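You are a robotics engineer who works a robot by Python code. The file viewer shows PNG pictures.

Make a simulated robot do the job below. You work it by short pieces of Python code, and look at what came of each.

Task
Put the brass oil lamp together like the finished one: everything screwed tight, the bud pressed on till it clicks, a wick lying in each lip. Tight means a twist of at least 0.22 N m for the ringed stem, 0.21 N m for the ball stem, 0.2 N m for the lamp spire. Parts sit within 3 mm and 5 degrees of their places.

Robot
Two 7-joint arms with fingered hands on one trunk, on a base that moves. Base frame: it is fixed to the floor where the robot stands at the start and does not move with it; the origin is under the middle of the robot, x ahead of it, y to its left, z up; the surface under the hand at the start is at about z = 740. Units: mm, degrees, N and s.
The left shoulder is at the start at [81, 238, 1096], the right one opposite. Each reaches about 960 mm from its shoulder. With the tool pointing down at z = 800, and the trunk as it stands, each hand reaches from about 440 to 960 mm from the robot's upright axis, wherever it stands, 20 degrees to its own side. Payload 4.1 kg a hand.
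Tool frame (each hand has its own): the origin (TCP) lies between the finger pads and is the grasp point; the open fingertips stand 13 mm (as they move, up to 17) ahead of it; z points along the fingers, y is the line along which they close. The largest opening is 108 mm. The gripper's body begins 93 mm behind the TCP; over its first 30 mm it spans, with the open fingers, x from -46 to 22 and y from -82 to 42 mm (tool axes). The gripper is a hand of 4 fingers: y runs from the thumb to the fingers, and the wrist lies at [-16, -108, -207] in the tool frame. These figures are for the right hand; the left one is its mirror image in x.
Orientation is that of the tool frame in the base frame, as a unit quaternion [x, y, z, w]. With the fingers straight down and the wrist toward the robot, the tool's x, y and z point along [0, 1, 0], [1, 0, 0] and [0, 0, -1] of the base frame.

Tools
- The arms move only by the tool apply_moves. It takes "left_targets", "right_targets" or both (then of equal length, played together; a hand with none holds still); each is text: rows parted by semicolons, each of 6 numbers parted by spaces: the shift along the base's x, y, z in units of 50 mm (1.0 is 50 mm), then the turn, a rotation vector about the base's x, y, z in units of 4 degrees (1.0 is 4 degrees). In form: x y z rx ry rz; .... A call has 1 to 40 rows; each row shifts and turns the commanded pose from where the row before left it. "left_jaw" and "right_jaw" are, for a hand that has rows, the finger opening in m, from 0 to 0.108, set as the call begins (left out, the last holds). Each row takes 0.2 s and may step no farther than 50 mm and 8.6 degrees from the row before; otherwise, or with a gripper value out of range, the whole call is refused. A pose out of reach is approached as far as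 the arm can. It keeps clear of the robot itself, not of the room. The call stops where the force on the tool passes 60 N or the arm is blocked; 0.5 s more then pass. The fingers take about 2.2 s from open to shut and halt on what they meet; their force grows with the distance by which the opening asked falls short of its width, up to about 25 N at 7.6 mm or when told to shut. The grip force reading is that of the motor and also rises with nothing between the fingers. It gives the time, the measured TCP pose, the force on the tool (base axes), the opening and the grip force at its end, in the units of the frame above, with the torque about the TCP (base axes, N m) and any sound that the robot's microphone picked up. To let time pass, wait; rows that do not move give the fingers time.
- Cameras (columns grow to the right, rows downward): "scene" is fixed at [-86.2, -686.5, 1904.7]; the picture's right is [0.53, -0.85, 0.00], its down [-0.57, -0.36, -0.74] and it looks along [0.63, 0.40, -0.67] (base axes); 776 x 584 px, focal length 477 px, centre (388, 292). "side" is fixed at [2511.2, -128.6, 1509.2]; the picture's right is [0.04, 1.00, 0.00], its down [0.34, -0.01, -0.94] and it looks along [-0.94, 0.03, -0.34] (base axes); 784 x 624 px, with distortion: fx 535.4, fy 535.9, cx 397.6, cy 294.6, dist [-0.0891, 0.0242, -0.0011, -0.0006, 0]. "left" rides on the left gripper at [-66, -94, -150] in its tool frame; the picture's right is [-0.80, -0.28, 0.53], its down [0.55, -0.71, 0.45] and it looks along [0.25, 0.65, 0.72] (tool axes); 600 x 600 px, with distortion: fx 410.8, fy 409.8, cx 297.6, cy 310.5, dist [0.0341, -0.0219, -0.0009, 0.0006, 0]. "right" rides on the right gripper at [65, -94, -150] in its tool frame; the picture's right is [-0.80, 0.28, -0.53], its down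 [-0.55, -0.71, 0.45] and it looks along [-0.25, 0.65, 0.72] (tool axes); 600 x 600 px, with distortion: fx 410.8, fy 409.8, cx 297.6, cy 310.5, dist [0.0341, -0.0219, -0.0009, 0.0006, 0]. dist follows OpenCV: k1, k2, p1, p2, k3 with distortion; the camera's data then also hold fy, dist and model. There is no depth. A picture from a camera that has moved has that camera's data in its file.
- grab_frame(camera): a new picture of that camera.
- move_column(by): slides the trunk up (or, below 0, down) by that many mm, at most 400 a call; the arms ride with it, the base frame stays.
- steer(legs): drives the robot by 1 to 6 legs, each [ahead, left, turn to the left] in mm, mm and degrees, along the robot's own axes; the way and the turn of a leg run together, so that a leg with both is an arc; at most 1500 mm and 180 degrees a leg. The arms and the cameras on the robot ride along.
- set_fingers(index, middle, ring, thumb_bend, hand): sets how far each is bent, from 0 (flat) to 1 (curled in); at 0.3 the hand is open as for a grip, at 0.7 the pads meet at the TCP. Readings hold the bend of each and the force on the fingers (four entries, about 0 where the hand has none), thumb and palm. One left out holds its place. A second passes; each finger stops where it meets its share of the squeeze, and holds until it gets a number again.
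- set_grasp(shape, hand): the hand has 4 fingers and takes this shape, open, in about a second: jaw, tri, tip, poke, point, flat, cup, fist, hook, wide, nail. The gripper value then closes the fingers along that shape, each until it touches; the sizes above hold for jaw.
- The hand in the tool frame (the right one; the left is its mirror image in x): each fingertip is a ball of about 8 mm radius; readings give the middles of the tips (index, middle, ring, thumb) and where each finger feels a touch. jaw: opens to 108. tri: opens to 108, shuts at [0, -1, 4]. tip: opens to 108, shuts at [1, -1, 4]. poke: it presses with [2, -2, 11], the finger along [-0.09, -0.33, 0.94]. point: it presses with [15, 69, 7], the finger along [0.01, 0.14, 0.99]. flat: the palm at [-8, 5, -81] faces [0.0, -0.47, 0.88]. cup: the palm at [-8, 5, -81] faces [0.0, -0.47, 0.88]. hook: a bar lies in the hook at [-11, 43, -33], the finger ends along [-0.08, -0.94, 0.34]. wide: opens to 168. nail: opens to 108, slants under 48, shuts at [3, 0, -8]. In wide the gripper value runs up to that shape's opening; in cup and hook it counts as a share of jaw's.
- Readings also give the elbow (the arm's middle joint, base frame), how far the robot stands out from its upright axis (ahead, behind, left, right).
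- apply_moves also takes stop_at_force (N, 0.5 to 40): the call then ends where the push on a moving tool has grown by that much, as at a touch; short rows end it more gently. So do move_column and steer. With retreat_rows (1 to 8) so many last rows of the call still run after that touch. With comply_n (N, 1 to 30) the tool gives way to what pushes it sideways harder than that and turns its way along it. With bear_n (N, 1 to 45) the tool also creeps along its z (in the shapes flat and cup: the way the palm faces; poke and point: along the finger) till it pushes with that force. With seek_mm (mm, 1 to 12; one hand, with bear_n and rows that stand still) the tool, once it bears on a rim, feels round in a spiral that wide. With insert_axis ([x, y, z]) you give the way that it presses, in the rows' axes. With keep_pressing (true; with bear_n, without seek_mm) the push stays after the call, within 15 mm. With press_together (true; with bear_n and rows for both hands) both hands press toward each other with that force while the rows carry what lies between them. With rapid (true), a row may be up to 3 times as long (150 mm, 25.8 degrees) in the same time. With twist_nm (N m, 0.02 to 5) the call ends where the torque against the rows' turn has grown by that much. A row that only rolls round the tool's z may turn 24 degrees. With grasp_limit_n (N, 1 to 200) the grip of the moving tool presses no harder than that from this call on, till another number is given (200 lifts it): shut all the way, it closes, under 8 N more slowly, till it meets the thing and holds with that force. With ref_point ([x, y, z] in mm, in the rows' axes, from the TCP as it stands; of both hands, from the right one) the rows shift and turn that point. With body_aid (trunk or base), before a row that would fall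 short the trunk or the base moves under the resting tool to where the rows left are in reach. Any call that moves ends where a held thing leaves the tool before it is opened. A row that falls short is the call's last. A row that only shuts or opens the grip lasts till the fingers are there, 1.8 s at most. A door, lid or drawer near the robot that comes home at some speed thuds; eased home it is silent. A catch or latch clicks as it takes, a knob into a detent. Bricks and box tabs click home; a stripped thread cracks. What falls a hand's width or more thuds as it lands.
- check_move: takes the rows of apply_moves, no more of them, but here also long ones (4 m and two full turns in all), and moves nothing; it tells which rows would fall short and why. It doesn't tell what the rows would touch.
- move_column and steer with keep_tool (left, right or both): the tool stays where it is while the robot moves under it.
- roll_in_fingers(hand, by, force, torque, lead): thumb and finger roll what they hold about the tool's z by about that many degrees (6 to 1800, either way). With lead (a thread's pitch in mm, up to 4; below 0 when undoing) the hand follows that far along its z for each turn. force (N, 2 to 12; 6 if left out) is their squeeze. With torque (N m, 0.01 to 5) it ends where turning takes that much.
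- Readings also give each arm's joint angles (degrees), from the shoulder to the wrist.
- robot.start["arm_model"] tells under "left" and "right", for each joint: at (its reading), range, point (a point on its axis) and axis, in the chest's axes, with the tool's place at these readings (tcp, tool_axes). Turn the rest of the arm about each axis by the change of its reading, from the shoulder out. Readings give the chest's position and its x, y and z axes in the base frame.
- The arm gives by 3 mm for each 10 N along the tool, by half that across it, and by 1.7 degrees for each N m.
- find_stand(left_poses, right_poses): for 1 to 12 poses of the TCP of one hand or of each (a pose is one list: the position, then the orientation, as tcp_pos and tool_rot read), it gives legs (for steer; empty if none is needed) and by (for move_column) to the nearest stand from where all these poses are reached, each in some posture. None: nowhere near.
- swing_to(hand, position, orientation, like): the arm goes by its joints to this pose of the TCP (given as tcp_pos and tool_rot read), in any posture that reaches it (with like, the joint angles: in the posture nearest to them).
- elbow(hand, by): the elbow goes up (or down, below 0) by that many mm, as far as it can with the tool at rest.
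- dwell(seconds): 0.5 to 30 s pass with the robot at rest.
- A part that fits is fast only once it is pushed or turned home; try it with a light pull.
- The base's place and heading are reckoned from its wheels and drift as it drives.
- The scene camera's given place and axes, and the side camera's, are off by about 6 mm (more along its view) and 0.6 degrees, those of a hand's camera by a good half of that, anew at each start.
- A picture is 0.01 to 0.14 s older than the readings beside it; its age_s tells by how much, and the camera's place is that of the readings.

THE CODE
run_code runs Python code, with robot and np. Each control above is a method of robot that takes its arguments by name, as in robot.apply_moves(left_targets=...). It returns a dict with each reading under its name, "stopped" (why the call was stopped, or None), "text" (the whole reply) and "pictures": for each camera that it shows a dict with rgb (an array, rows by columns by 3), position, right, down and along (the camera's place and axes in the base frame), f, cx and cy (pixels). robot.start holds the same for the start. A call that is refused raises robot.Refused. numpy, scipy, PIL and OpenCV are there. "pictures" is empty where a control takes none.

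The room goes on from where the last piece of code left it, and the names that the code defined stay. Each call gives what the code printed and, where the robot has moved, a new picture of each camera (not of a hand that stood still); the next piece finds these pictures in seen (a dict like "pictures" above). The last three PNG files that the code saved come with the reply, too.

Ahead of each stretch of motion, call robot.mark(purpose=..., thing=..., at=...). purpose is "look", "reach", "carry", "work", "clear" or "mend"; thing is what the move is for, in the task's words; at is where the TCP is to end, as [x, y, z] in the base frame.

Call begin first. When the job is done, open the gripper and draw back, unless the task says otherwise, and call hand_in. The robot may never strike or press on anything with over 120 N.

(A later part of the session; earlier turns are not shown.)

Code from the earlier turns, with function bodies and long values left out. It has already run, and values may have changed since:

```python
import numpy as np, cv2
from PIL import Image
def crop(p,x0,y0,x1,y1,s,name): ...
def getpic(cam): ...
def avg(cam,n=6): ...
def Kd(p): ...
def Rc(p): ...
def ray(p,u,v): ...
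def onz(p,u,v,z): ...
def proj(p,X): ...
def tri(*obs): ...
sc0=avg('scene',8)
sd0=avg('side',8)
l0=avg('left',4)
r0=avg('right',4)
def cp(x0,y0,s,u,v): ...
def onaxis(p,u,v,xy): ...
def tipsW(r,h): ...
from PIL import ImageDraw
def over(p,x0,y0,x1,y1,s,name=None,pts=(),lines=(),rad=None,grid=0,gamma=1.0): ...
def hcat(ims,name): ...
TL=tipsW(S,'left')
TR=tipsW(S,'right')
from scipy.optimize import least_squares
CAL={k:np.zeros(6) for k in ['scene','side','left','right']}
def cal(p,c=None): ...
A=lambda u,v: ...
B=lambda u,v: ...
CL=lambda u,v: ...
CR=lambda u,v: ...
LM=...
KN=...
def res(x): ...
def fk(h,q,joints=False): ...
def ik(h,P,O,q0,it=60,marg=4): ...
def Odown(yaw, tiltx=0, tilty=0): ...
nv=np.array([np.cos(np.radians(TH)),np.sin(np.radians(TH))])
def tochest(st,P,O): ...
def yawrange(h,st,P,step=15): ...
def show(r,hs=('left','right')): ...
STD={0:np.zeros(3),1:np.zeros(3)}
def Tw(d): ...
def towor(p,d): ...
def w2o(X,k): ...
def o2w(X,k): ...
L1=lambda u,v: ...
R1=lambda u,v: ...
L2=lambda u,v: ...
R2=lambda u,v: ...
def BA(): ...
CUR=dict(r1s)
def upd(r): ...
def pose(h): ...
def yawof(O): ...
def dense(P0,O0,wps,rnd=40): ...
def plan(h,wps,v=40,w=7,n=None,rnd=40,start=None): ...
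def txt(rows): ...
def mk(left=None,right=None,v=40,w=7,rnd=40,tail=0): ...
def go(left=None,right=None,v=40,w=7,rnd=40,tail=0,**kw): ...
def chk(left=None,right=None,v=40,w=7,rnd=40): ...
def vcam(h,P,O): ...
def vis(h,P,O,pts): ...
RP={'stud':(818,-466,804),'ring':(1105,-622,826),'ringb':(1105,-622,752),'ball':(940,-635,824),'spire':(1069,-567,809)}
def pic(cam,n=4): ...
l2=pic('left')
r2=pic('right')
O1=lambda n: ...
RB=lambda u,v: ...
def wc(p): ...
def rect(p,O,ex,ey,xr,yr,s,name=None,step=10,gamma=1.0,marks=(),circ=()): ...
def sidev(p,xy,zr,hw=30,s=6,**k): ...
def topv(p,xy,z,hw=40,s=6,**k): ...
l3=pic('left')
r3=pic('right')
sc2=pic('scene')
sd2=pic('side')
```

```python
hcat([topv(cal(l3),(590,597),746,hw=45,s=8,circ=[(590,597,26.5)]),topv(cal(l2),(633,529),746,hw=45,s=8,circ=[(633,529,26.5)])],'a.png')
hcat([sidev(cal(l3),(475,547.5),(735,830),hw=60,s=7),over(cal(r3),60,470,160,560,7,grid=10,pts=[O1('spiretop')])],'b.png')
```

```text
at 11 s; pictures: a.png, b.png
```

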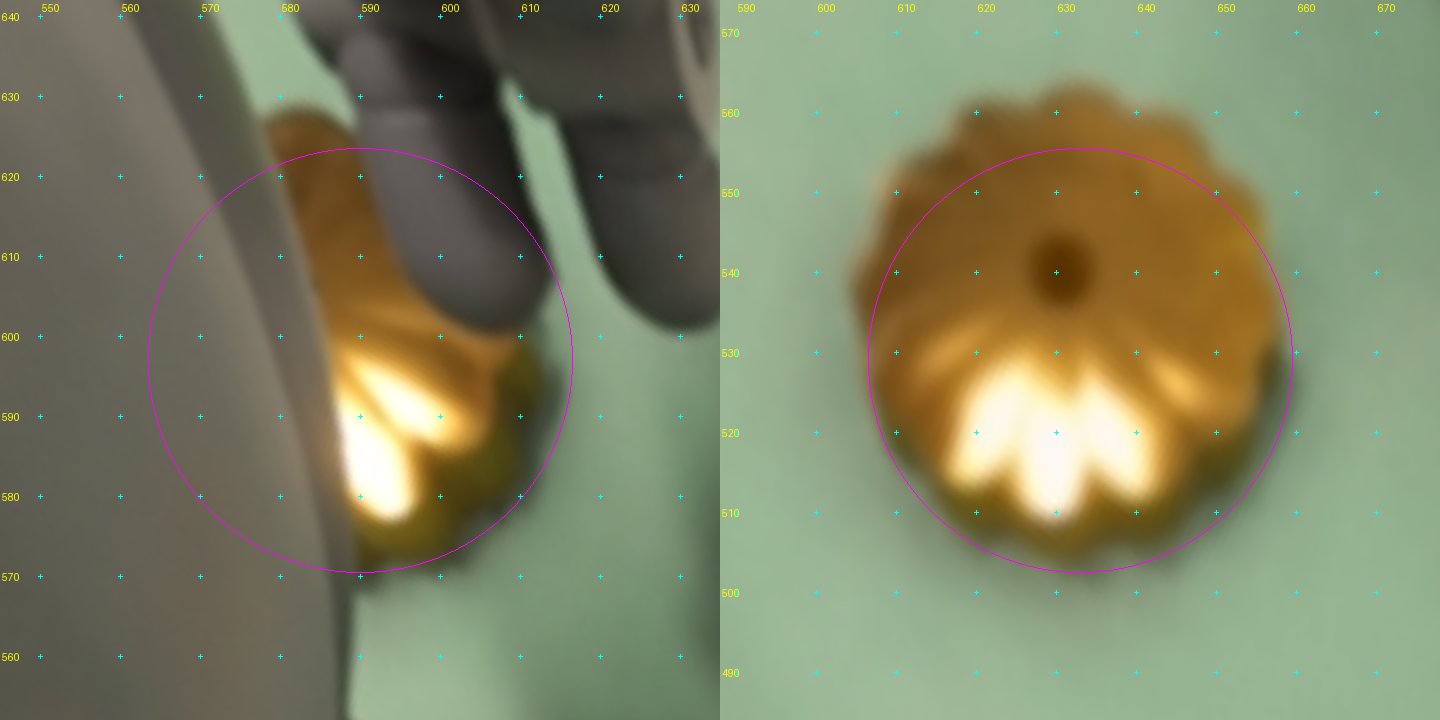

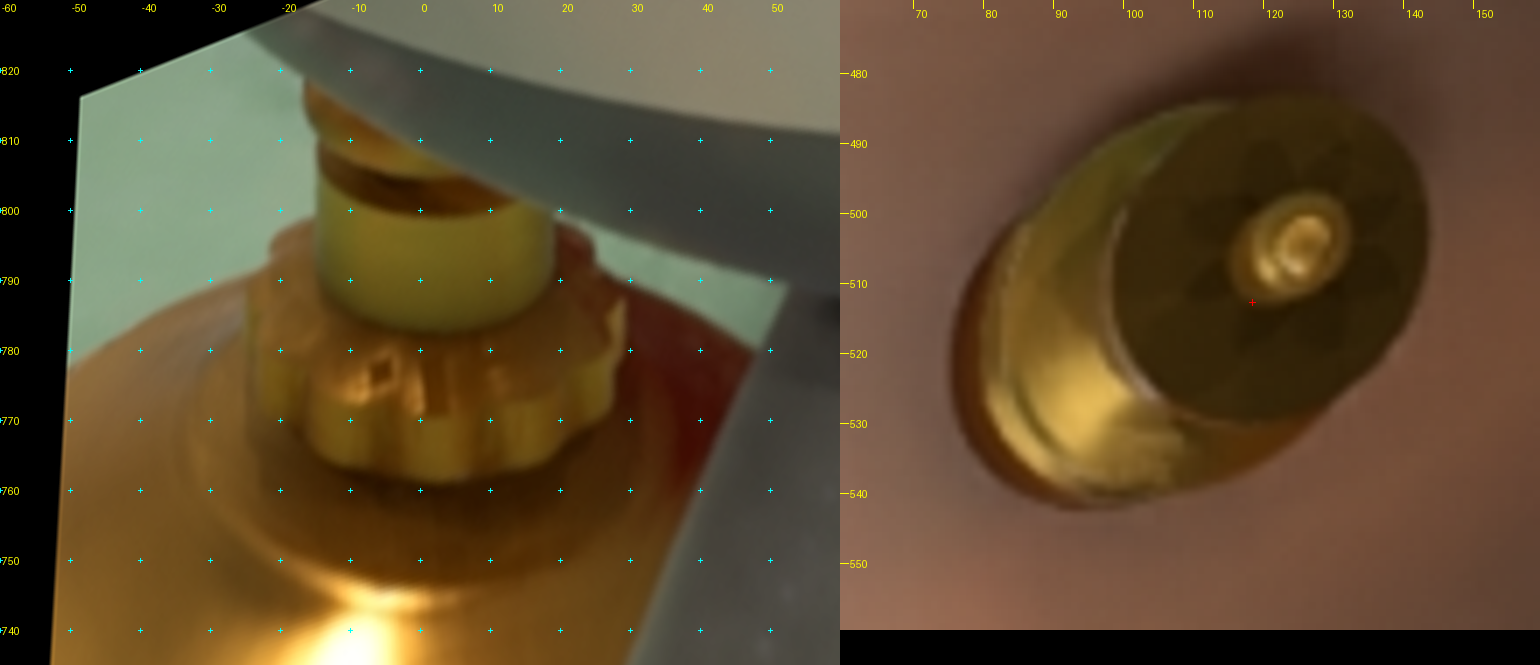

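```python
def fproj(pos,M,K,d,X):
    Y=(X-pos)@M.T; x=Y[...,0]/Y[...,2]; y=Y[...,1]/Y[...,2]; q=x*x+y*y; f=1+d[0]*q+d[1]*q*q
    return np.stack([K[0,0]*(x*f+2*d[2]*x*y+d[3]*(q+2*x*x))+K[0,2],K[1,1]*(y*f+d[2]*(q+2*y*y)+2*d[3]*x*y)+K[1,2]],-1)
def BA(sp=0.6,sr=0.08,verbose=True):
    names=list(LM); ck=list(CAL); sk=[k for k in STD if k>0]
    pics={id(p):p for n in names for p,u,v in LM[n]}; pics.update({id(p):p for p,X,u,v in KN})
    hp=[i for i,p in pics.items() if p['cam'] in('left','right')]
    pre={i:(np.array(p['position'],float),Rc(p),*Kd(p)) for i,p in pics.items()}
    obs={i:[] for i in pics}; kn={i:[] for i in pics}
    for j,n in enumerate(names):
        for p,u,v in LM[n]: obs[id(p)].append((j,u,v))
    for p,X,u,v in KN: kn[id(p)].append((*X,u,v))
    n1=24+3*len(sk); n0=n1+6*len(hp)
    x0=np.concatenate([CAL[k] for k in ck]+[STD[k] for k in sk]+[np.zeros(6*len(hp))]+[tri(*[(wc(p),u,v) for p,u,v in LM[n]])[0] for n in names])
    rm=lambda v:cv2.Rodrigues(np.radians(np.asarray(v,float)))[0]
    def res(x,det=False):
        D={0:np.zeros(3)}; D.update({k:x[24+3*i:27+3*i] for i,k in enumerate(sk)}); r=[]; Xs=x[n0:].reshape(-1,3); out={}
        for i,k in enumerate(ck):
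            r.append(x[6*i:6*i+6]/(np.array([5,5,10,.5,.5,.5]) if k in('scene','side') else np.array([2.5,2.5,4,.35,.35,.35])))
        r.append((x[n1:n0].reshape(-1,6)/[sp,sp,sp,sr,sr,sr]).ravel())
        for i,p in pics.items():
            pos,M,K,d=pre[i]; c=x[6*ck.index(p['cam']):][:6]; pos=pos+M.T@c[:3]; M=rm(c[3:]).T@M
            if kn[i]:
                a=np.array(kn[i]); r.append(((fproj(pos,M,K,d,a[:,:3])-a[:,3:])/(0.8 if p['cam'] in('scene','side') else 1.5)).ravel())
            if i in hp:
                e=x[n1+6*hp.index(i):][:6]; pos=pos+e[:3]; M=M@rm(e[3:]).T
                Rz=rm([0,0,D[p['st']][2]]); c0=np.array([700,-100,0.]); pos=Rz@(pos-c0)+c0+[D[p['st']][0],D[p['st']][1],0]; M=M@Rz.T
                out[i]=e
            if obs[i]:
                a=np.array(obs[i]); r.append(((fproj(pos,M,K,d,Xs[a[:,0].astype(int)])-a[:,1:])/0.6).ravel())
        return out if det else np.concatenate(r)
    so=least_squares(res,x0,loss='soft_l1',x_scale='jac',max_nfev=40); print('cost',so.cost,'n',len(so.fun)-len(x0))
    for i,k in enumerate(ck): CAL[k]=so.x[6*i:6*i+6]; print(k,np.round(CAL[k],2).tolist())
    for i,k in enumerate(sk): STD[k]=so.x[24+3*i:27+3*i]; print('stand',k,np.round(STD[k],2).tolist())
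    if verbose:
        for i,e in res(so.x,True).items(): print(pics[i]['cam'],np.round(pics[i]['position']).tolist(),np.round(e,2).tolist())
    return {n:so.x[n0+3*i:n0+3+3*i] for i,n in enumerate(names)}
LM['ringtop']+=[(r3,273.3,404.3)]; LM['spiretop']+=[(r3,125.8,504.0)]
LM['ringsh']=[(r3,248.3,418.8),(r2,*proj(cal(r2),(1105.4-0.2,-622.2-0.3,823.8))[0])]
LM['s2corner']+=[(l3,549.5,402.0)]
LM['salt']=[(r3,136.5,298.5),(r2,279,148),(sc0,*cp(520,310,11,477,92)),(sd0,*cp(170,300,8,447,647))]
W=BA()
for n in ['ringtop','ringsh','spiretop','studtop','balltop','bc1','salt','turm','s2corner','dishhole','w0a','w0b','rackc','collarhole','mdish']: print(n,'odo',O1(n),[ (p['cam'][0:2]+str(p['st']),np.round(proj(wc(p),W[n])[0]-[u,v],1).tolist()) for p,u,v in LM[n] if p['cam'] in('left','right')])
hcat([over(cal(r3),230,290,350,540,3.5,pts=tipsW(CUR,'right'),rad=8,grid=20),over(cal(l3),240,280,370,540,3.5,pts=tipsW(CUR,'left'),rad=8,grid=20),over(cal(r2),240,120,320,200,6,grid=10,pts=[O1('salt')])],'a.png')
```

```text
cost 28.253588297970914 n 116
scene [-0.19, -2.36, 9.69, 0.61, -0.32, -0.11]
side [-2.05, 4.2, 2.76, -0.15, -0.01, -0.03]
left [-0.18, -0.39, 0.27, -0.5, -0.16, 0.08]
right [-0.81, -0.62, 0.28, 0.12, 0.28, 0.48]
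stand 1 [-0.14, 8.1, 0.54]
left [458.0, 324.0, 1144.0] [0.0, 0.1, 0.49, 0.01, -0.06, 0.01]
right [461.0, -26.0, 1127.0] [0.0, 0.0, -0.11, 0.01, 0.02, 0.0]
left [580.0, 97.0, 1145.0] [-0.49, 0.36, -0.03, 0.04, 0.07, 0.06]
right [709.0, -226.0, 1128.0] [0.12, -0.17, -0.07, -0.02, -0.01, -0.03]
left [672.0, 251.0, 1083.0] [0.38, -0.19, -0.2, -0.04, -0.04, -0.04]
left [702.0, 434.0, 944.0] [-0.13, -0.12, -0.04, -0.01, 0.01, 0.0]
right [771.0, -378.0, 1060.0] [0.18, 0.01, 0.33, -0.01, -0.06, 0.01]
right [1049.0, -525.0, 1022.0] [-0.11, 0.14, -0.15, 0.0, 0.01, -0.02]
ringtop odo [1108.  -624.5  851.1] [('ri1', [0.6, -0.6]), ('ri1', [-0.5, 0.4])]
ringsh odo [1108.3 -624.7  823.8] [('ri1', [-0.3, 0.4]), ('ri1', [0.3, -0.8])]
spiretop odo [1071.5 -570.5  806.2] [('ri1', [0.3, 0.3]), ('ri1', [1.1, -0.9]), ('ri1', [-0.7, 0.5])]
studtop odo [ 817.4 -470.   802.8] [('ri1', [0.2, -1.0])]
balltop odo [ 941.8 -638.7  854.5] []
bc1 odo [1087.2 -517.6  747.6] [('ri1', [0.5, 0.2]), ('ri1', [0.2, -0.6])]
salt odo [1197.5 -571.4  775.3] [('ri1', [0.1, 0.4]), ('ri1', [-0.2, -1.1])]
turm odo [1004.9  124.5  775.9] [('le0', [-0.8, -1.2]), ('ri0', [0.2, 0.3]), ('le1', [-1.0, 1.7]), ('ri1', [0.5, 0.5])]
s2corner odo [718.8 490.3 742.9] [('le0', [-0.5, -0.3]), ('le1', [1.4, -0.3]), ('le1', [-0.1, 0.6])]
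dishhole odo [759.7 394.4 755.9] [('le0', [-1.2, -0.3]), ('le1', [1.6, 0.4])]
w0a odo [566.9 393.4 761.4] [('le0', [0.2, -0.4]), ('le1', [-1.0, 1.6]), ('le1', [1.3, -0.2])]
w0b odo [541.2 436.8 760.5] [('le0', [-0.7, -0.4]), ('le1', [-0.9, 1.6]), ('le1', [1.1, 0.2])]
rackc odo [559.4 440.2 747.7] [('le1', [0.8, 0.2]), ('le1', [-0.6, 1.4]), ('le0', [-0.8, -0.4])]
collarhole odo [633.2 531.4 756.4] [('le1', [-0.8, 1.6]), ('le1', [1.1, -0.1])]
mdish odo [474.3 549.2 879.4] []
at 11 s; pictures: a.png
```

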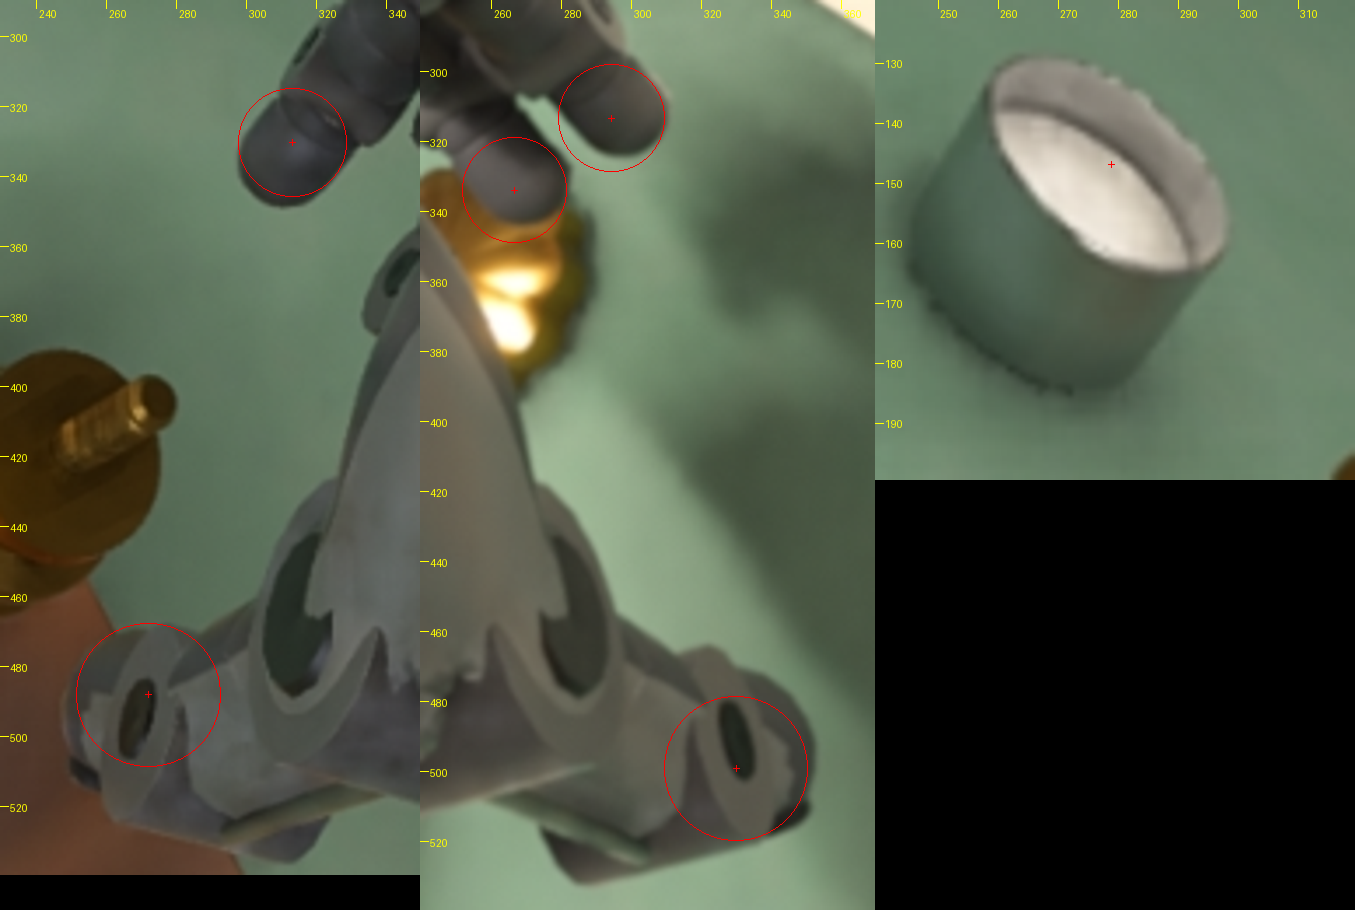

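```python
KN=[k for k in KN if k[0]['cam'] in('scene','side')]
T3R=tipsW(CUR,'right');T3L=tipsW(CUR,'left')
KN+=2*[(l0,TL[0],287.5,290.5),(l0,TL[1],262.5,309.1),(r0,TR[0],306.9,297.8),(r0,TR[1],333.2,316.1),(r3,T3R[0],311,335),(l3,T3L[0],296.5,310.5),(l3,T3L[1],268,329.8)]
W=BA(verbose=False)
for n in ['ringtop','ringsh','spiretop','studtop','balltop','bc1','salt','turm','s2corner','dishhole','w0a','w0b','rackc','collarhole','mdish']: print(n,'odo',O1(n))
for p,X,u,v in KN[7:14]: print(p['cam'],proj(cal(p),X)[0]-[u,v])
topv(cal(l3),(590,597),741,hw=45,s=8,circ=[(584.5,600,26.5)],name='a.png')
# rough left-hand body as spheres (tool frame, left hand: +x is the ring-finger side)
HB=[((-9,45,4),8),((10,45,4),8),((5,-45,3),8),((-14,60,-45),11),((38,45,-55),12),((-10,35,-80),15),((34,35,-80),15),((-7,0,-100),15),((31,0,-100),15),((-5,-35,-125),17),((29,-35,-125),17),((12,-70,-165),35),((16,-108,-207),58),((-66,-94,-150),25),((0,-55,-40),14),((0,-45,-85),22)]
def lampdist(X,c,z0=740):
    r_=np.hypot(X[0]-c[0],X[1]-c[1]); z=X[2]-z0
    segs=[(76,0,10),(55,10,25),(28,25,52),(19,52,128),(66,128,146),(17,146,210),(78,212,250),(14,250,345)]
    return min(np.hypot(max(r_-a,0),max(b-z,z-c_,0)) for a,b,c_ in segs)
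def signdist(X):
    n_=(np.array(X[:2])-[719,490])@nv; return (-(n_)+ (X[2]-742)*np.tan(np.radians(28)))*np.cos(np.radians(28))
for yaw,tx,ty in [(90,0,0),(105,0,0),(120,0,0),(135,0,0),(105,0,8),(105,0,-8),(120,0,8),(120,0,-8)]:
    O=Odown(yaw,tx,ty); P=np.array([585,600,753.])
    Xs=[(P+O@np.array(x),r_) for x,r_ in HB]
    q,g=ik('left',*tochest((275,-368,21.4,1093),P,O),CUR['left_joint angles'])
    print(yaw,tx,ty,'lamp %.0f'%min(lampdist(X,(474.5,549))-r_ for X,r_ in Xs),'sign %.0f'%min(signdist(X)-r_ for X,r_ in Xs),g,q,np.round(O[:,2],2).tolist())
```

```text
cost 33.54073251391186 n 132
scene [0.31, -2.21, 9.92, 0.64, -0.36, -0.17]
side [-2.43, 2.27, 5.01, -0.17, 0.0, -0.05]
left [-0.88, 0.93, -1.86, -0.37, -0.15, 0.02]
right [-0.36, -1.6, -0.15, 0.11, 0.34, 0.46]
stand 1 [-0.55, 9.14, 0.54]
ringtop odo [1108.5 -624.5  852.5]
ringsh odo [1108.7 -624.7  825.2]
spiretop odo [1072.  -570.7  807.6]
studtop odo [ 818.  -470.2  803.9]
balltop odo [ 942.4 -638.8  855.7]
bc1 odo [1087.7 -517.7  749.1]
salt odo [1197.8 -571.6  776.8]
turm odo [1004.5  123.2  777.9]
s2corner odo [718.4 489.  744.4]
dishhole odo [759.4 393.3 757.1]
w0a odo [566.3 392.3 762.4]
w0b odo [540.6 435.8 761.5]
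rackc odo [558.9 439.2 748.7]
collarhole odo [632.7 530.8 757.3]
mdish odo [473.9 547.7 880.3]
left [ 2.1 -1.7]
left [-0.3 -1.8]
right [-1.2  0.7]
right [0.3 0.5]
right [ 0.7 -3. ]
left [-1.   1.2]
left [-0.1  2.3]
90 0 0 lamp -26 sign 44 True [ 42.1  65.6 -46.9  50.5  46.2 -60.6  71.6] [0.0, 0.0, -1.0]
105 0 0 lamp -0 sign 54 True [ 47.   60.7 -48.4  42.1  43.2 -68.3  81.9] [0.0, 0.0, -1.0]
120 0 0 lamp 14 sign 54 True [ 59.6  52.4 -72.8  19.4  60.9 -67.3  88.3] [0.0, 0.0, -1.0]
135 0 0 lamp 16 sign 37 False [  64.2   47.8 -104.5   10.6   91.9  -71.2   97.3] [0.0, 0.0, -1.0]
105 0 8 lamp 23 sign 53 True [ 60.7  53.  -80.2  19.9  66.6 -63.4  72.6] [-0.13, -0.04, -0.99]
105 0 -8 lamp -21 sign 54 True [ 40.   65.1 -43.8  52.6  42.2 -64.4  90. ] [0.13, 0.04, -0.99]
120 0 8 lamp 26 sign 31 False [  64.2   47.8 -105.7   10.6   92.2  -68.2   80.9] [-0.12, -0.07, -0.99]
120 0 -8 lamp 5 sign 64 True [ 45.3  60.2 -45.3  44.2  39.6 -72.3  99.8] [0.12, 0.07, -0.99]
at 11 s; pictures: a.png
```

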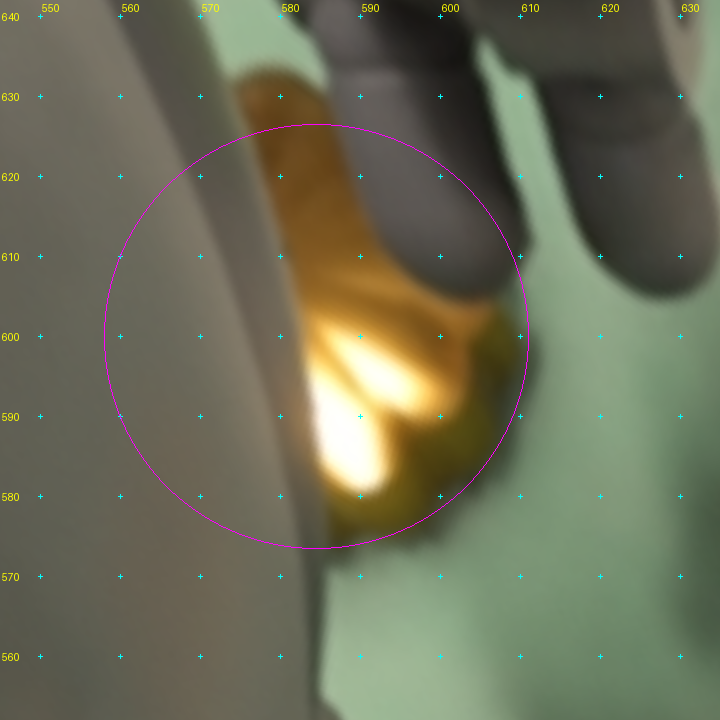

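```python
OC=Odown(110,0,5)
LW=[((585,598,778),OC)]
X,Q=dense(*pose('left'),LW+[((585,600,753),None)],0)
print('min clearance',min(min(lampdist(X[i]+Q[i].apply(x),(474,548))-r_ for x,r_ in HB) for i in range(0,len(X),10)))
OR_=Odown(-25); PR=np.array([1108.6,-624.6,818])-OR_@np.array([-0.8,0,0])
chk(LW+[((585,600,752),None)],[(PR,OR_)])
robot.mark(purpose='reach',thing='lamp collar and ringed stem',at=[585,598,778])
r=go(LW,[(PR+[0,0,25],OR_),(PR,OR_)],v=22,w=4,rnd=10)
l4=pic('left'); r4=pic('right')
hcat([topv(cal(l4),(585,600),742,hw=45,s=8,circ=[(584.5,600,26.5)]),topv(cal(r4),(1108.6,-624.6),825,hw=45,s=8,circ=[(1108.6,-624.6,16)])],'a.png')
```

```text
min clearance 18.751418742449147
every row is in reach
left fingertips at the last pose, as now bent (base frame): [[578.0, 647.0, 747.0], [560.0, 640.0, 749.0], [568.0, 586.0, 814.0], [596.0, 556.0, 750.0]]
right fingertips at the last pose, as now bent (base frame): [[1143.0, -639.0, 813.0], [1099.0, -630.0, 868.0], [1089.0, -644.0, 877.0], [1068.0, -608.0, 814.0]]
t 13.1 stopped: None | base [269.3, -371.3, 21.4] chest [275.4, -368.3, 1093.0]
left tcp [586.0, 598.7, 777.5] yaw 110.0 z [-0.081, -0.035, -0.996] F [-0.2, 1.1, -1.1] T [-0.06, -0.05, 0.02] gap 75.2 grip 0.0 tri
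   ff [0.0, 0.1, 0.0, 0.0, 0.0, 0.0] tips [[-8.9, 45.1, 3.7], [10.3, 44.6, 4.1], [27.2, -7.7, -59.2], [5.0, -45.6, 3.0]] q [54.5, 57.3, -51.0, 31.8, 43.4, -74.1, 78.1] elb [413.6, 222.1, 1013.2]
right tcp [1107.8, -622.9, 816.9] yaw -25.2 z [0.001, -0.002, -1.0] F [-0.3, -1.5, -0.1] T [0.07, -0.03, 0.01] gap 67.2 grip 0.0 tip
   ff [0.0, 0.8, 0.0, 0.1, 0.0, 0.0] tips [[0.4, 40.2, 4.0], [-10.4, -3.6, -51.1], [-26.8, -7.1, -59.1], [-4.0, -40.4, 3.1]] q [60.3, 76.4, -63.8, 76.8, -122.4, 65.9, -110.6] elb [742.6, -795.2, 1101.9]
   extra {'right_touch': [None, [-3.7, 2.2, -33.1], None, None], "left joints allow a turn about the tool's z of": [70.0, 0.0], "right joints allow a turn about the tool's z of": [90.0, -40.0]}
at 13 s; pictures: scene, right, left, side, a.png
```

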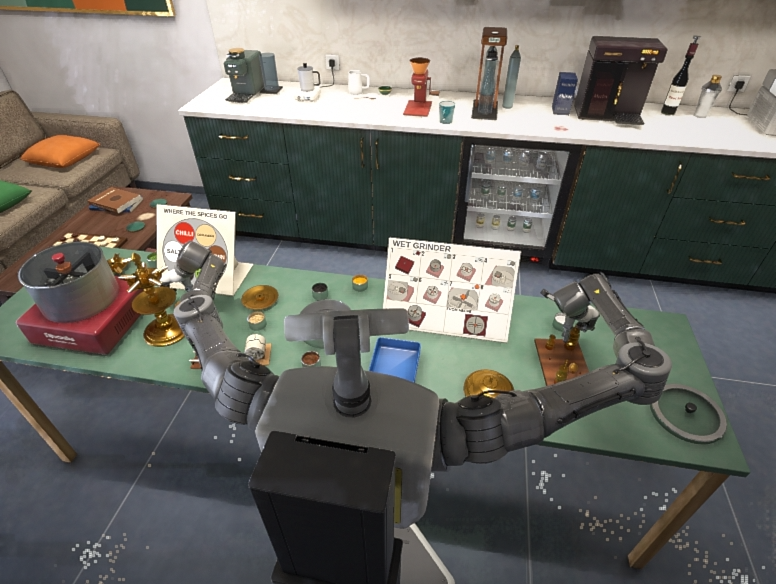

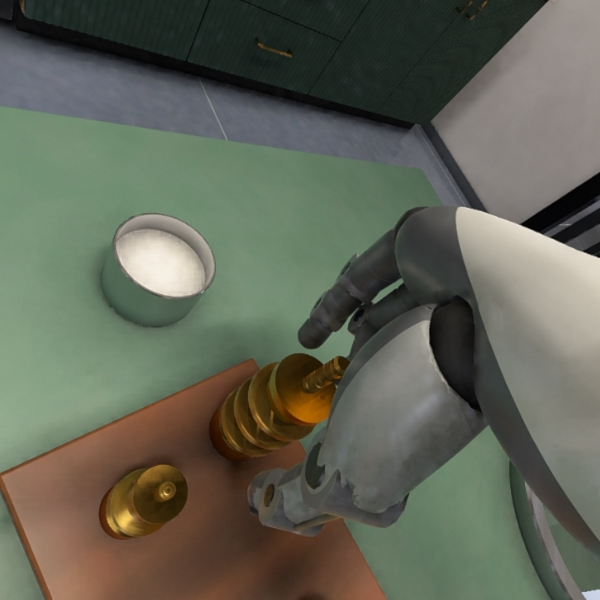

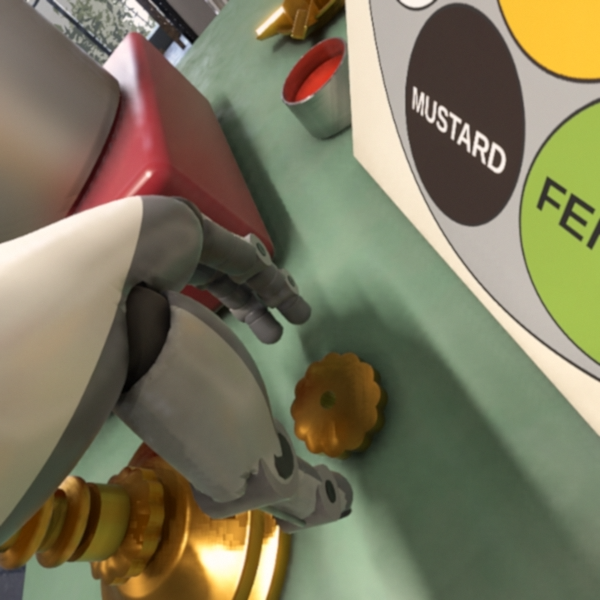

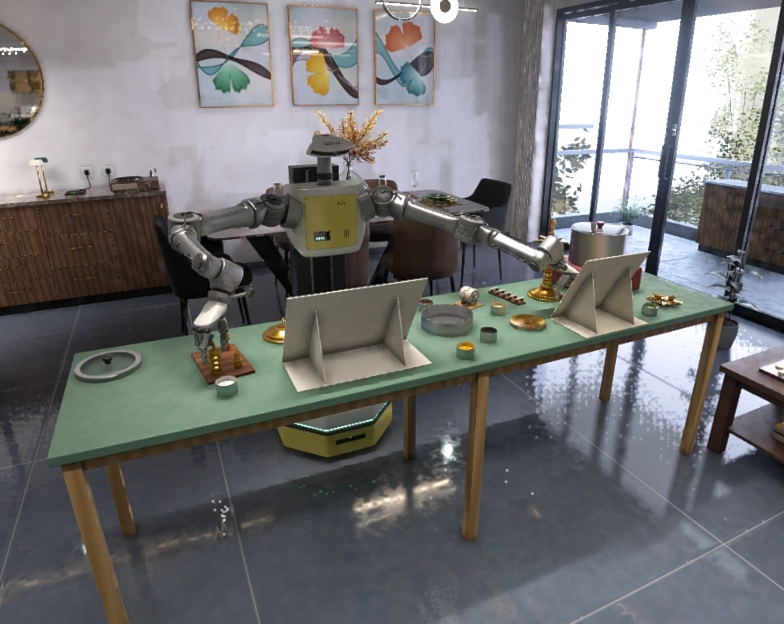

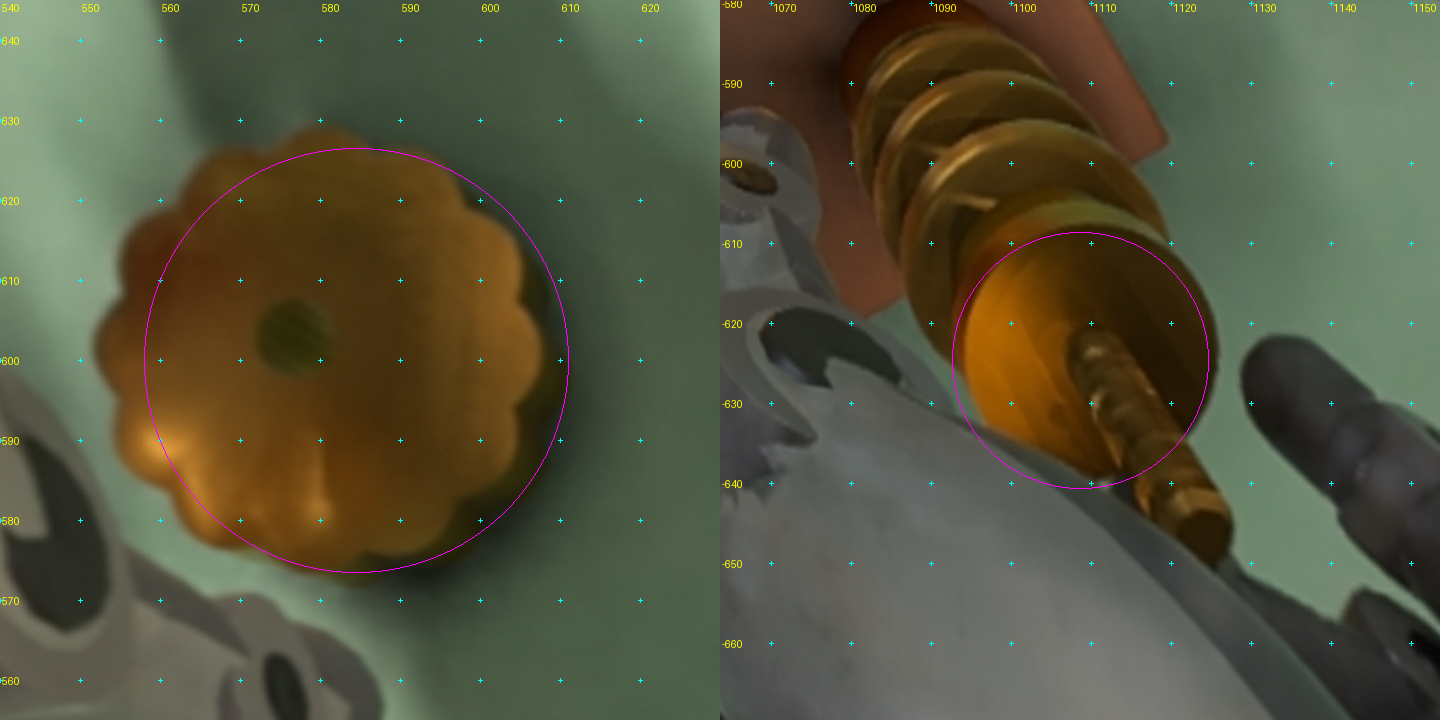

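```python
def reproj(p,X,z):
    o=np.array(p['position']); X=np.array(X,float); return o+(X-o)*(z-o[2])/(X[2]-o[2])
c=cal(l4)
print(reproj(c,(579.6,601.2,742),750),reproj(c,(576.8,603,742),756),reproj(c,(576.8,603,742),755))
CC=(reproj(c,(579.6,601.2,742),750)+reproj(c,(576.8,603,742),755.5))/2
PL=CC-OC@np.array([2,0,3.6]); PL[2]=760
print(PL)
PR=np.array([1109.4,-624.2,820.6])-OR_@np.array([-0.8,0,0])
r=go([(PL,OC)],[(PR,OR_)],v=10,w=3)
def down(h,d,step=1.5,f=3,back=0.0,**kw):
    n=int(np.ceil(d/step)); rows=[[0,0,-d/n/50,0,0,0]]*n
    if back: rows=rows+[[0,0,back/50,0,0,0]]; kw['retreat_rows']=1
    r=upd(robot.apply_moves(**{h+'_targets':txt(rows)},stop_at_force=f,**kw)); show(r,[h]); return r
r=down('left',10,1.2,2.5)
```

```text
[584.6 598.3 750. ] [585.7 597.8 756. ] [585.1 598.2 755. ]
[587.2 598.9 760. ]
t 14.4 stopped: None | base [269.3, -371.3, 21.4] chest [275.2, -369.0, 1092.4]
left tcp [586.8, 601.6, 759.9] yaw 110.0 z [-0.081, -0.024, -0.996] F [-0.5, 0.3, 0.1] T [0.02, -0.03, 0.01] gap 75.2 grip 0.1 tri
   ff [0.0, 0.0, 0.0, 0.1, 0.1, 0.1] tips [[-8.9, 45.1, 3.7], [10.3, 44.6, 4.1], [27.2, -7.7, -59.2], [5.0, -45.6, 3.0]] q [55.4, 54.4, -52.7, 25.9, 43.6, -70.4, 77.4] elb [431.6, 218.4, 1005.3]
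right tcp [1109.5, -623.0, 819.6] yaw -24.9 z [-0.005, 0.004, -1.0] F [-0.4, 0.1, 0.9] T [0.02, 0.04, -0.04] gap 67.2 grip 0.1 tip
   ff [0.0, 0.6, 0.0, 0.0, 0.1, 0.1] tips [[0.4, 40.2, 4.0], [-10.4, -3.6, -51.1], [-26.8, -7.1, -59.1], [-4.0, -40.4, 3.1]] q [60.5, 76.5, -63.6, 76.2, -121.5, 65.7, -111.8] elb [746.8, -793.2, 1104.7]
   extra {'right_touch': [None, [-2.5, 1.3, -33.2], None, None], "left joints allow a turn about the tool's z of": [70.0, 0.0], "right joints allow a turn about the tool's z of": [90.0, -40.0]}
t 16.7 stopped: stopped in row 9 (left hand): the force on the tool changed by as much as was asked; the commanded pose now lies on the row's line, as far along as the tool got | base [269.3, -371.3, 21.4] chest [275.1, -369.3, 1092.3]
left tcp [587.7, 600.0, 753.4] yaw 110.0 z [-0.081, -0.024, -0.996] F [-0.6, -0.6, 1.0] T [0.08, 0.02, 0.0] gap 74.7 grip 0.0 tri
   ff [1.0, 0.1, 0.1, 0.0, 0.1, 0.0] tips [[-8.9, 45.1, 3.8], [10.3, 44.6, 4.1], [27.2, -7.7, -59.2], [5.0, -45.6, 3.0]] q [56.1, 53.2, -54.5, 23.2, 44.7, -68.8, 77.1] elb [438.8, 208.1, 1006.9]
   extra {'left_touch': [[-14.9, 49.4, 11.9], None, None, None], 'right_touch': [None, [-3.1, 1.0, -34.1], None, None], "left joints allow a turn about the tool's z of": [70.0, 0.0], 'stopped in row 9 (left hand)': "the force on the tool changed by as much as was asked; the commanded pose now lies on the row's line, as far along as the tool got"}
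at 17 s; pictures: scene, right, left, side
```

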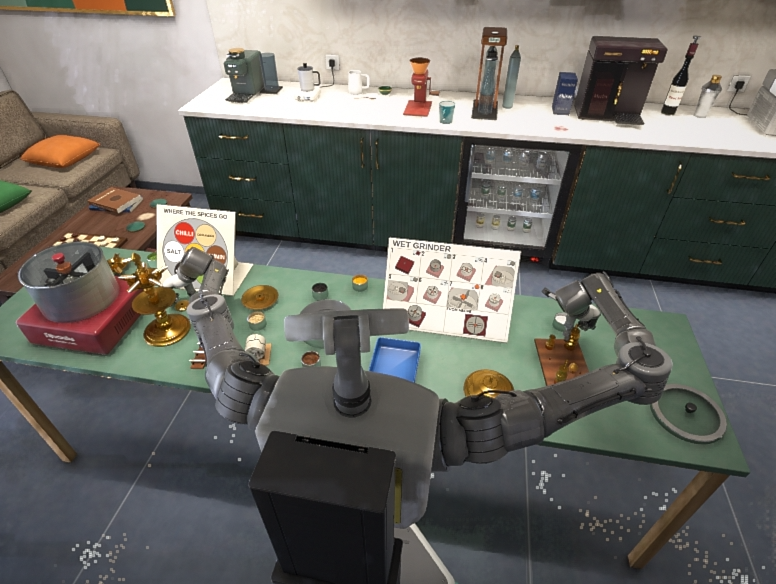

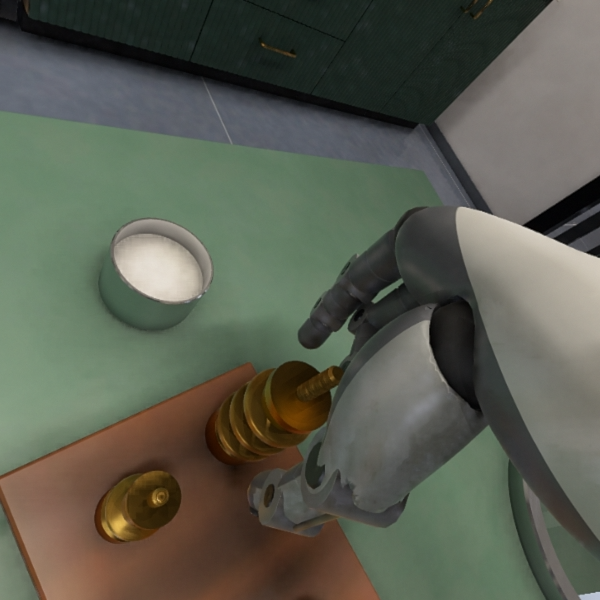

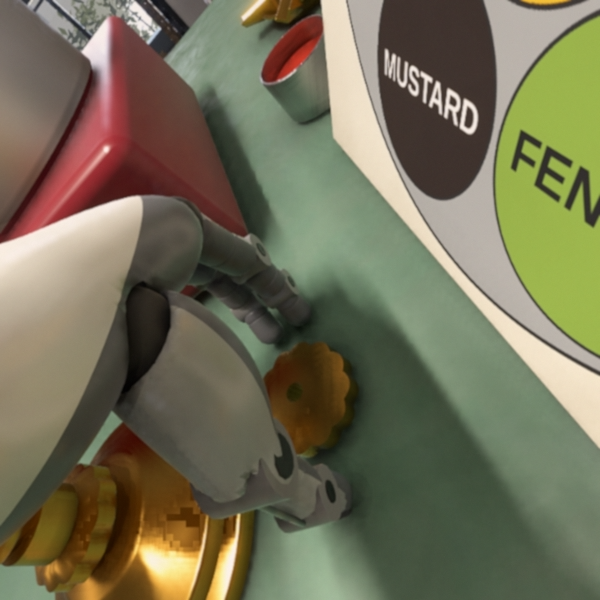

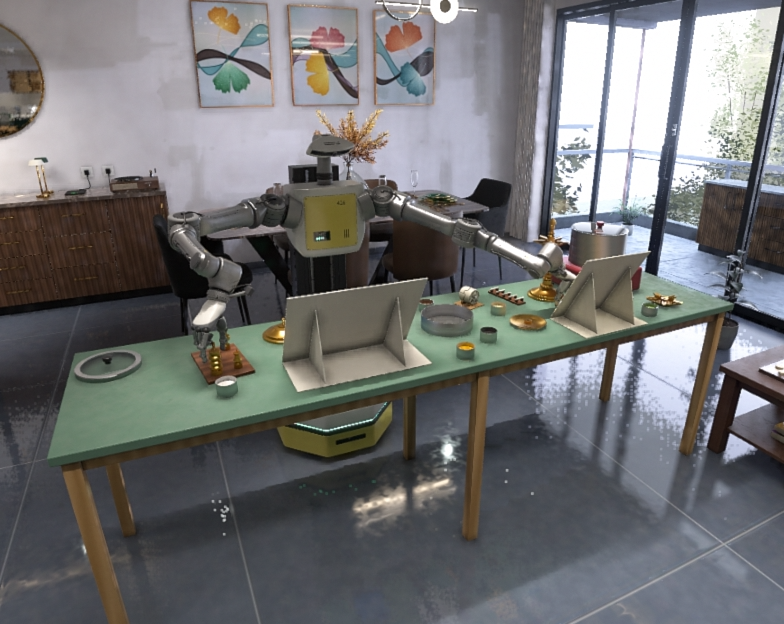

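```python
def toolv(p,zt,hw=40,s=8,c=(0,0),**k):
    # view of the plane z_tool=zt; horizontal = tool x, vertical = tool y
    P,O=p['tcp']; return rect(cal(p),P+O[:,2]*zt,O[:,0],O[:,1],(c[0]-hw,c[0]+hw),(c[1]-hw,c[1]+hw),s,**k)
l5=pic('left'); r5=pic('right')
hcat([toolv(l5,4.5,circ=[(2,0,26.5)],gamma=.7),toolv(r5,819.6-825,circ=[(-.8,0,16)],gamma=.7),sidev(cal(r5),(1109,-624.5),(730,870),hw=25,s=4.5,gamma=.7)],'a.png')
```

```text
at 17 s; pictures: a.png
```

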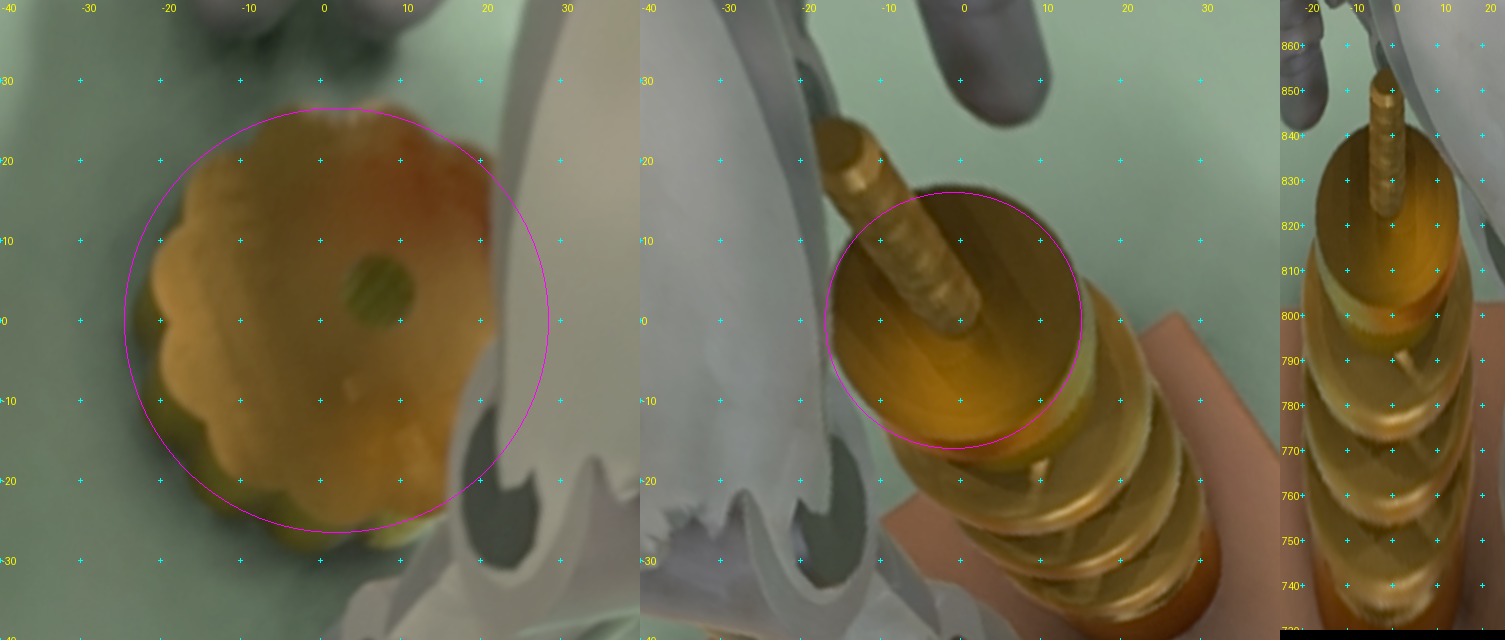

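```python
def rel(h,d): return [(pose(h)[0]+np.array(d,float),pose(h)[1])]
dl=pose('left')[1]@np.array([1.8,0,0]); dl[2]=0.3
rowsL=[list(dl/50)+[0,0,0]]+[[0]*6]*7
rowsR=[[0,0,1.6/50,0,0,0]]+[[0]*6]*7
r=upd(robot.apply_moves(left_targets=txt(rowsL),right_targets=txt(rowsR),left_jaw=0.0,right_jaw=0.0,grasp_limit_n=14)); show(r)
```

```text
t 19.4 stopped: None | base [269.3, -371.3, 21.4] chest [275.5, -369.2, 1092.3]
left tcp [585.3, 600.2, 754.3] yaw 110.0 z [-0.083, -0.027, -0.996] F [0.1, 0.3, 1.6] T [-0.05, 0.0, 0.01] gap 45.0 grip 14.2 tri
   ff [5.9, 7.0, 0.0, 0.1, 12.8, 0.1] tips [[-10.0, 28.9, 3.4], [10.2, 31.2, 5.2], [27.3, -6.4, -70.2], [3.3, -32.5, 2.5]] q [54.8, 54.5, -53.0, 26.6, 43.9, -70.2, 78.0] elb [430.1, 213.2, 1005.1]
right tcp [1108.9, -623.3, 822.1] yaw -24.9 z [-0.006, 0.001, -1.0] F [0.8, -0.1, 0.6] T [-0.01, -0.03, 0.03] gap 23.7 grip 6.1 tip
   ff [9.6, 0.3, 0.0, 0.0, 9.1, 0.0] tips [[0.0, 16.0, 4.5], [-9.8, -3.6, -56.0], [-26.9, -7.1, -63.6], [-1.2, -21.9, 2.6]] q [60.6, 76.6, -63.6, 76.4, -121.4, 66.0, -111.7] elb [746.0, -792.7, 1104.4]
   extra {'left_mean force': [0.29, 0.3, 0.56], 'left_touch': [[-7.4, 25.3, 4.1], [9.1, 26.2, 5.5], None, [3.0, -25.9, 3.0]], 'right_mean force': [0.32, -0.73, 0.03], 'right_touch': [[-0.2, 12.0, 2.9], [-3.4, 5.7, -31.7], None, [-0.2, -16.5, 1.7]], "left joints allow a turn about the tool's z of": [70.0, 0.0], "right joints allow a turn about the tool's z of": [90.0, -40.0]}
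at 19 s; pictures: scene, right, left, side
```

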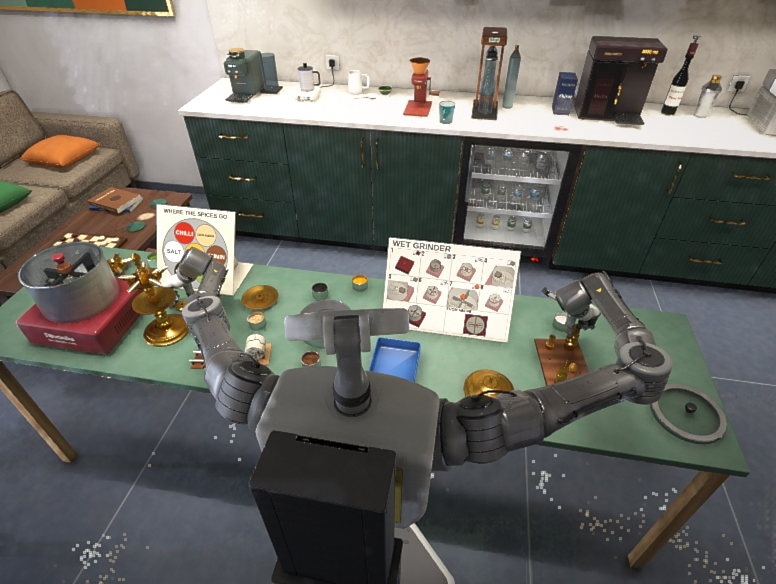

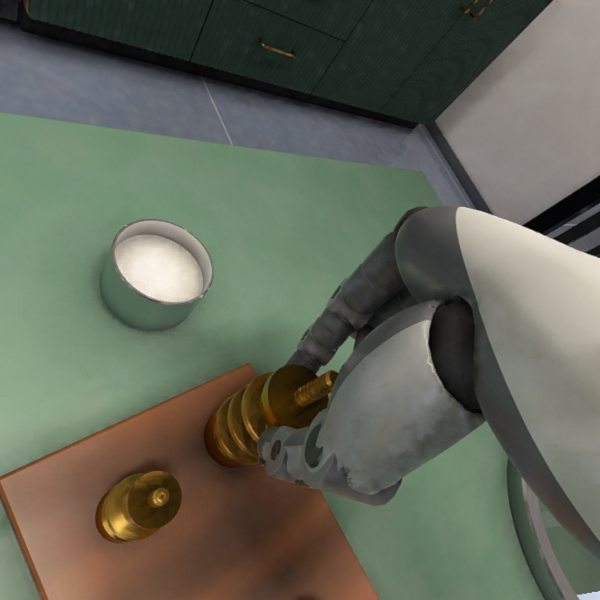

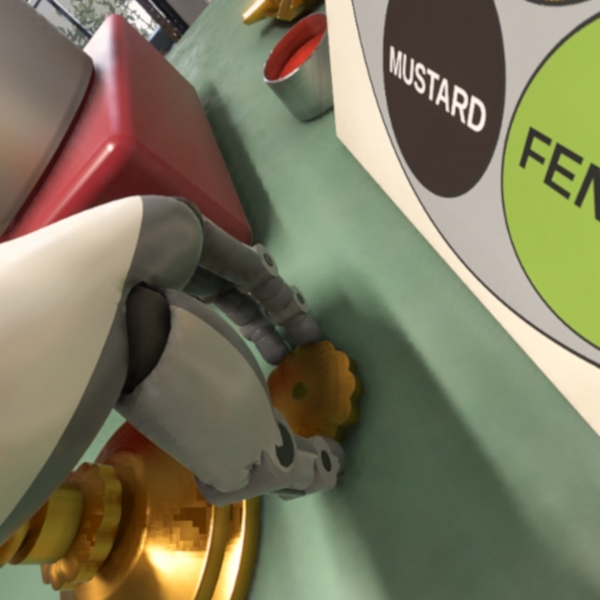

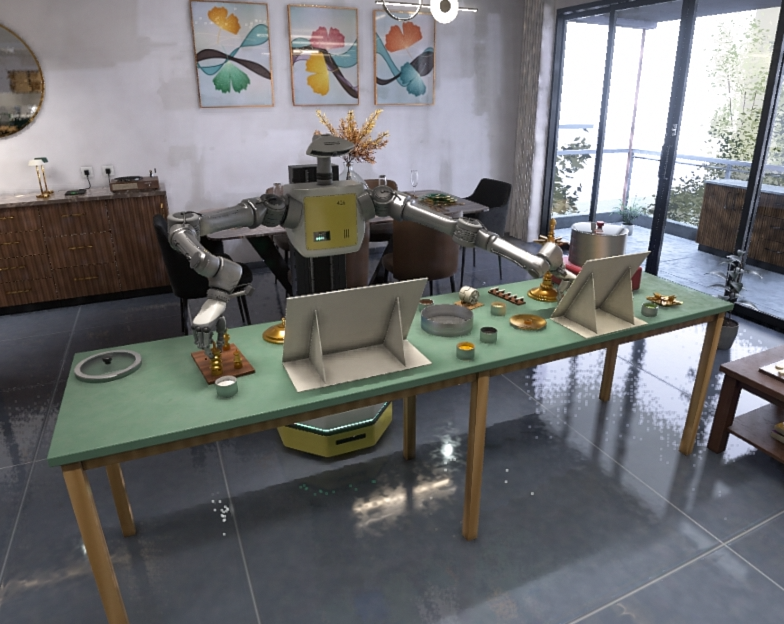

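```python
l6=pic('left'); r6=pic('right')
PL,OL=pose('left'); PR,OR0=pose('right')
robot.mark(purpose='carry',thing='lamp collar and ringed stem',at=[835,-438,850])
r=go([(PL+[2,-3,22],OL)],[(PR+[0,0,24],OR0)],v=9,w=3)
if r['stopped'] is None and r['left_finger forces'][4]>5 and r['right_finger forces'][4]>4:
    LW=[((625,530,830),Odown(100,0,5)),((680,330,910),Odown(70,0,5)),((790,-300,900),Odown(-15,0,5)),((835,-438,850),Odown(-30,0,5))]
    RW=[((1105,-623,955),Odown(-25)),((920,-650,965),Odown(42))]
    X,Q=dense(*pose('left'),LW,30)
    print('min clearance',min(min(lampdist(X[i]+Q[i].apply(x),(474,548))-r_ for x,r_ in HB) for i in range(0,len(X),20)))
    chk(LW,RW,v=48,w=8,rnd=30); vis('right',RW[-1][0],RW[-1][1],RP); vis('left',*LW[-1],RP)
```

```text
t 20.9 stopped: stopped in row 5 (left hand): the held thing left the tool; the commanded pose is now the measured one | base [269.3, -371.3, 21.4] chest [276.5, -369.4, 1091.9]
left tcp [586.9, 596.4, 772.0] yaw 109.9 z [-0.081, -0.024, -0.996] F [0.6, 0.8, -1.0] T [-0.02, -0.01, -0.01] gap 25.2 grip 0.1 tri
   ff [0.0, 0.1, 0.1, 0.0, 0.0, 0.1] tips [[-9.4, 19.5, 4.3], [9.3, 19.1, 4.4], [26.5, -9.2, -60.3], [1.5, -19.9, 2.5]] q [52.9, 57.8, -50.2, 34.8, 42.2, -74.6, 80.2] elb [405.9, 224.9, 1006.1]
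right tcp [1108.4, -622.4, 840.3] yaw -24.9 z [-0.006, 0.001, -1.0] F [0.0, 0.9, -4.3] T [0.02, 0.0, -0.02] gap 20.8 grip 13.8 tip
   ff [13.3, 0.0, 0.0, 0.0, 12.9, 0.1] tips [[0.3, 16.4, 5.5], [-9.5, -3.0, -64.5], [-28.4, -5.5, -71.2], [-1.2, -21.9, 2.6]] q [61.9, 77.5, -63.0, 76.9, -120.4, 67.5, -112.8] elb [744.4, -795.3, 1112.9]
   extra {'right_touch': [[0.5, 11.6, 4.2], None, None, [-0.9, -16.6, 1.1]], "left joints allow a turn about the tool's z of": [70.0, 0.0], "right joints allow a turn about the tool's z of": [90.0, -40.0], 'stopped in row 5 (left hand)': 'the held thing left the tool; the commanded pose is now the measured one'}
at 21 s; pictures: scene, right, left, side
```

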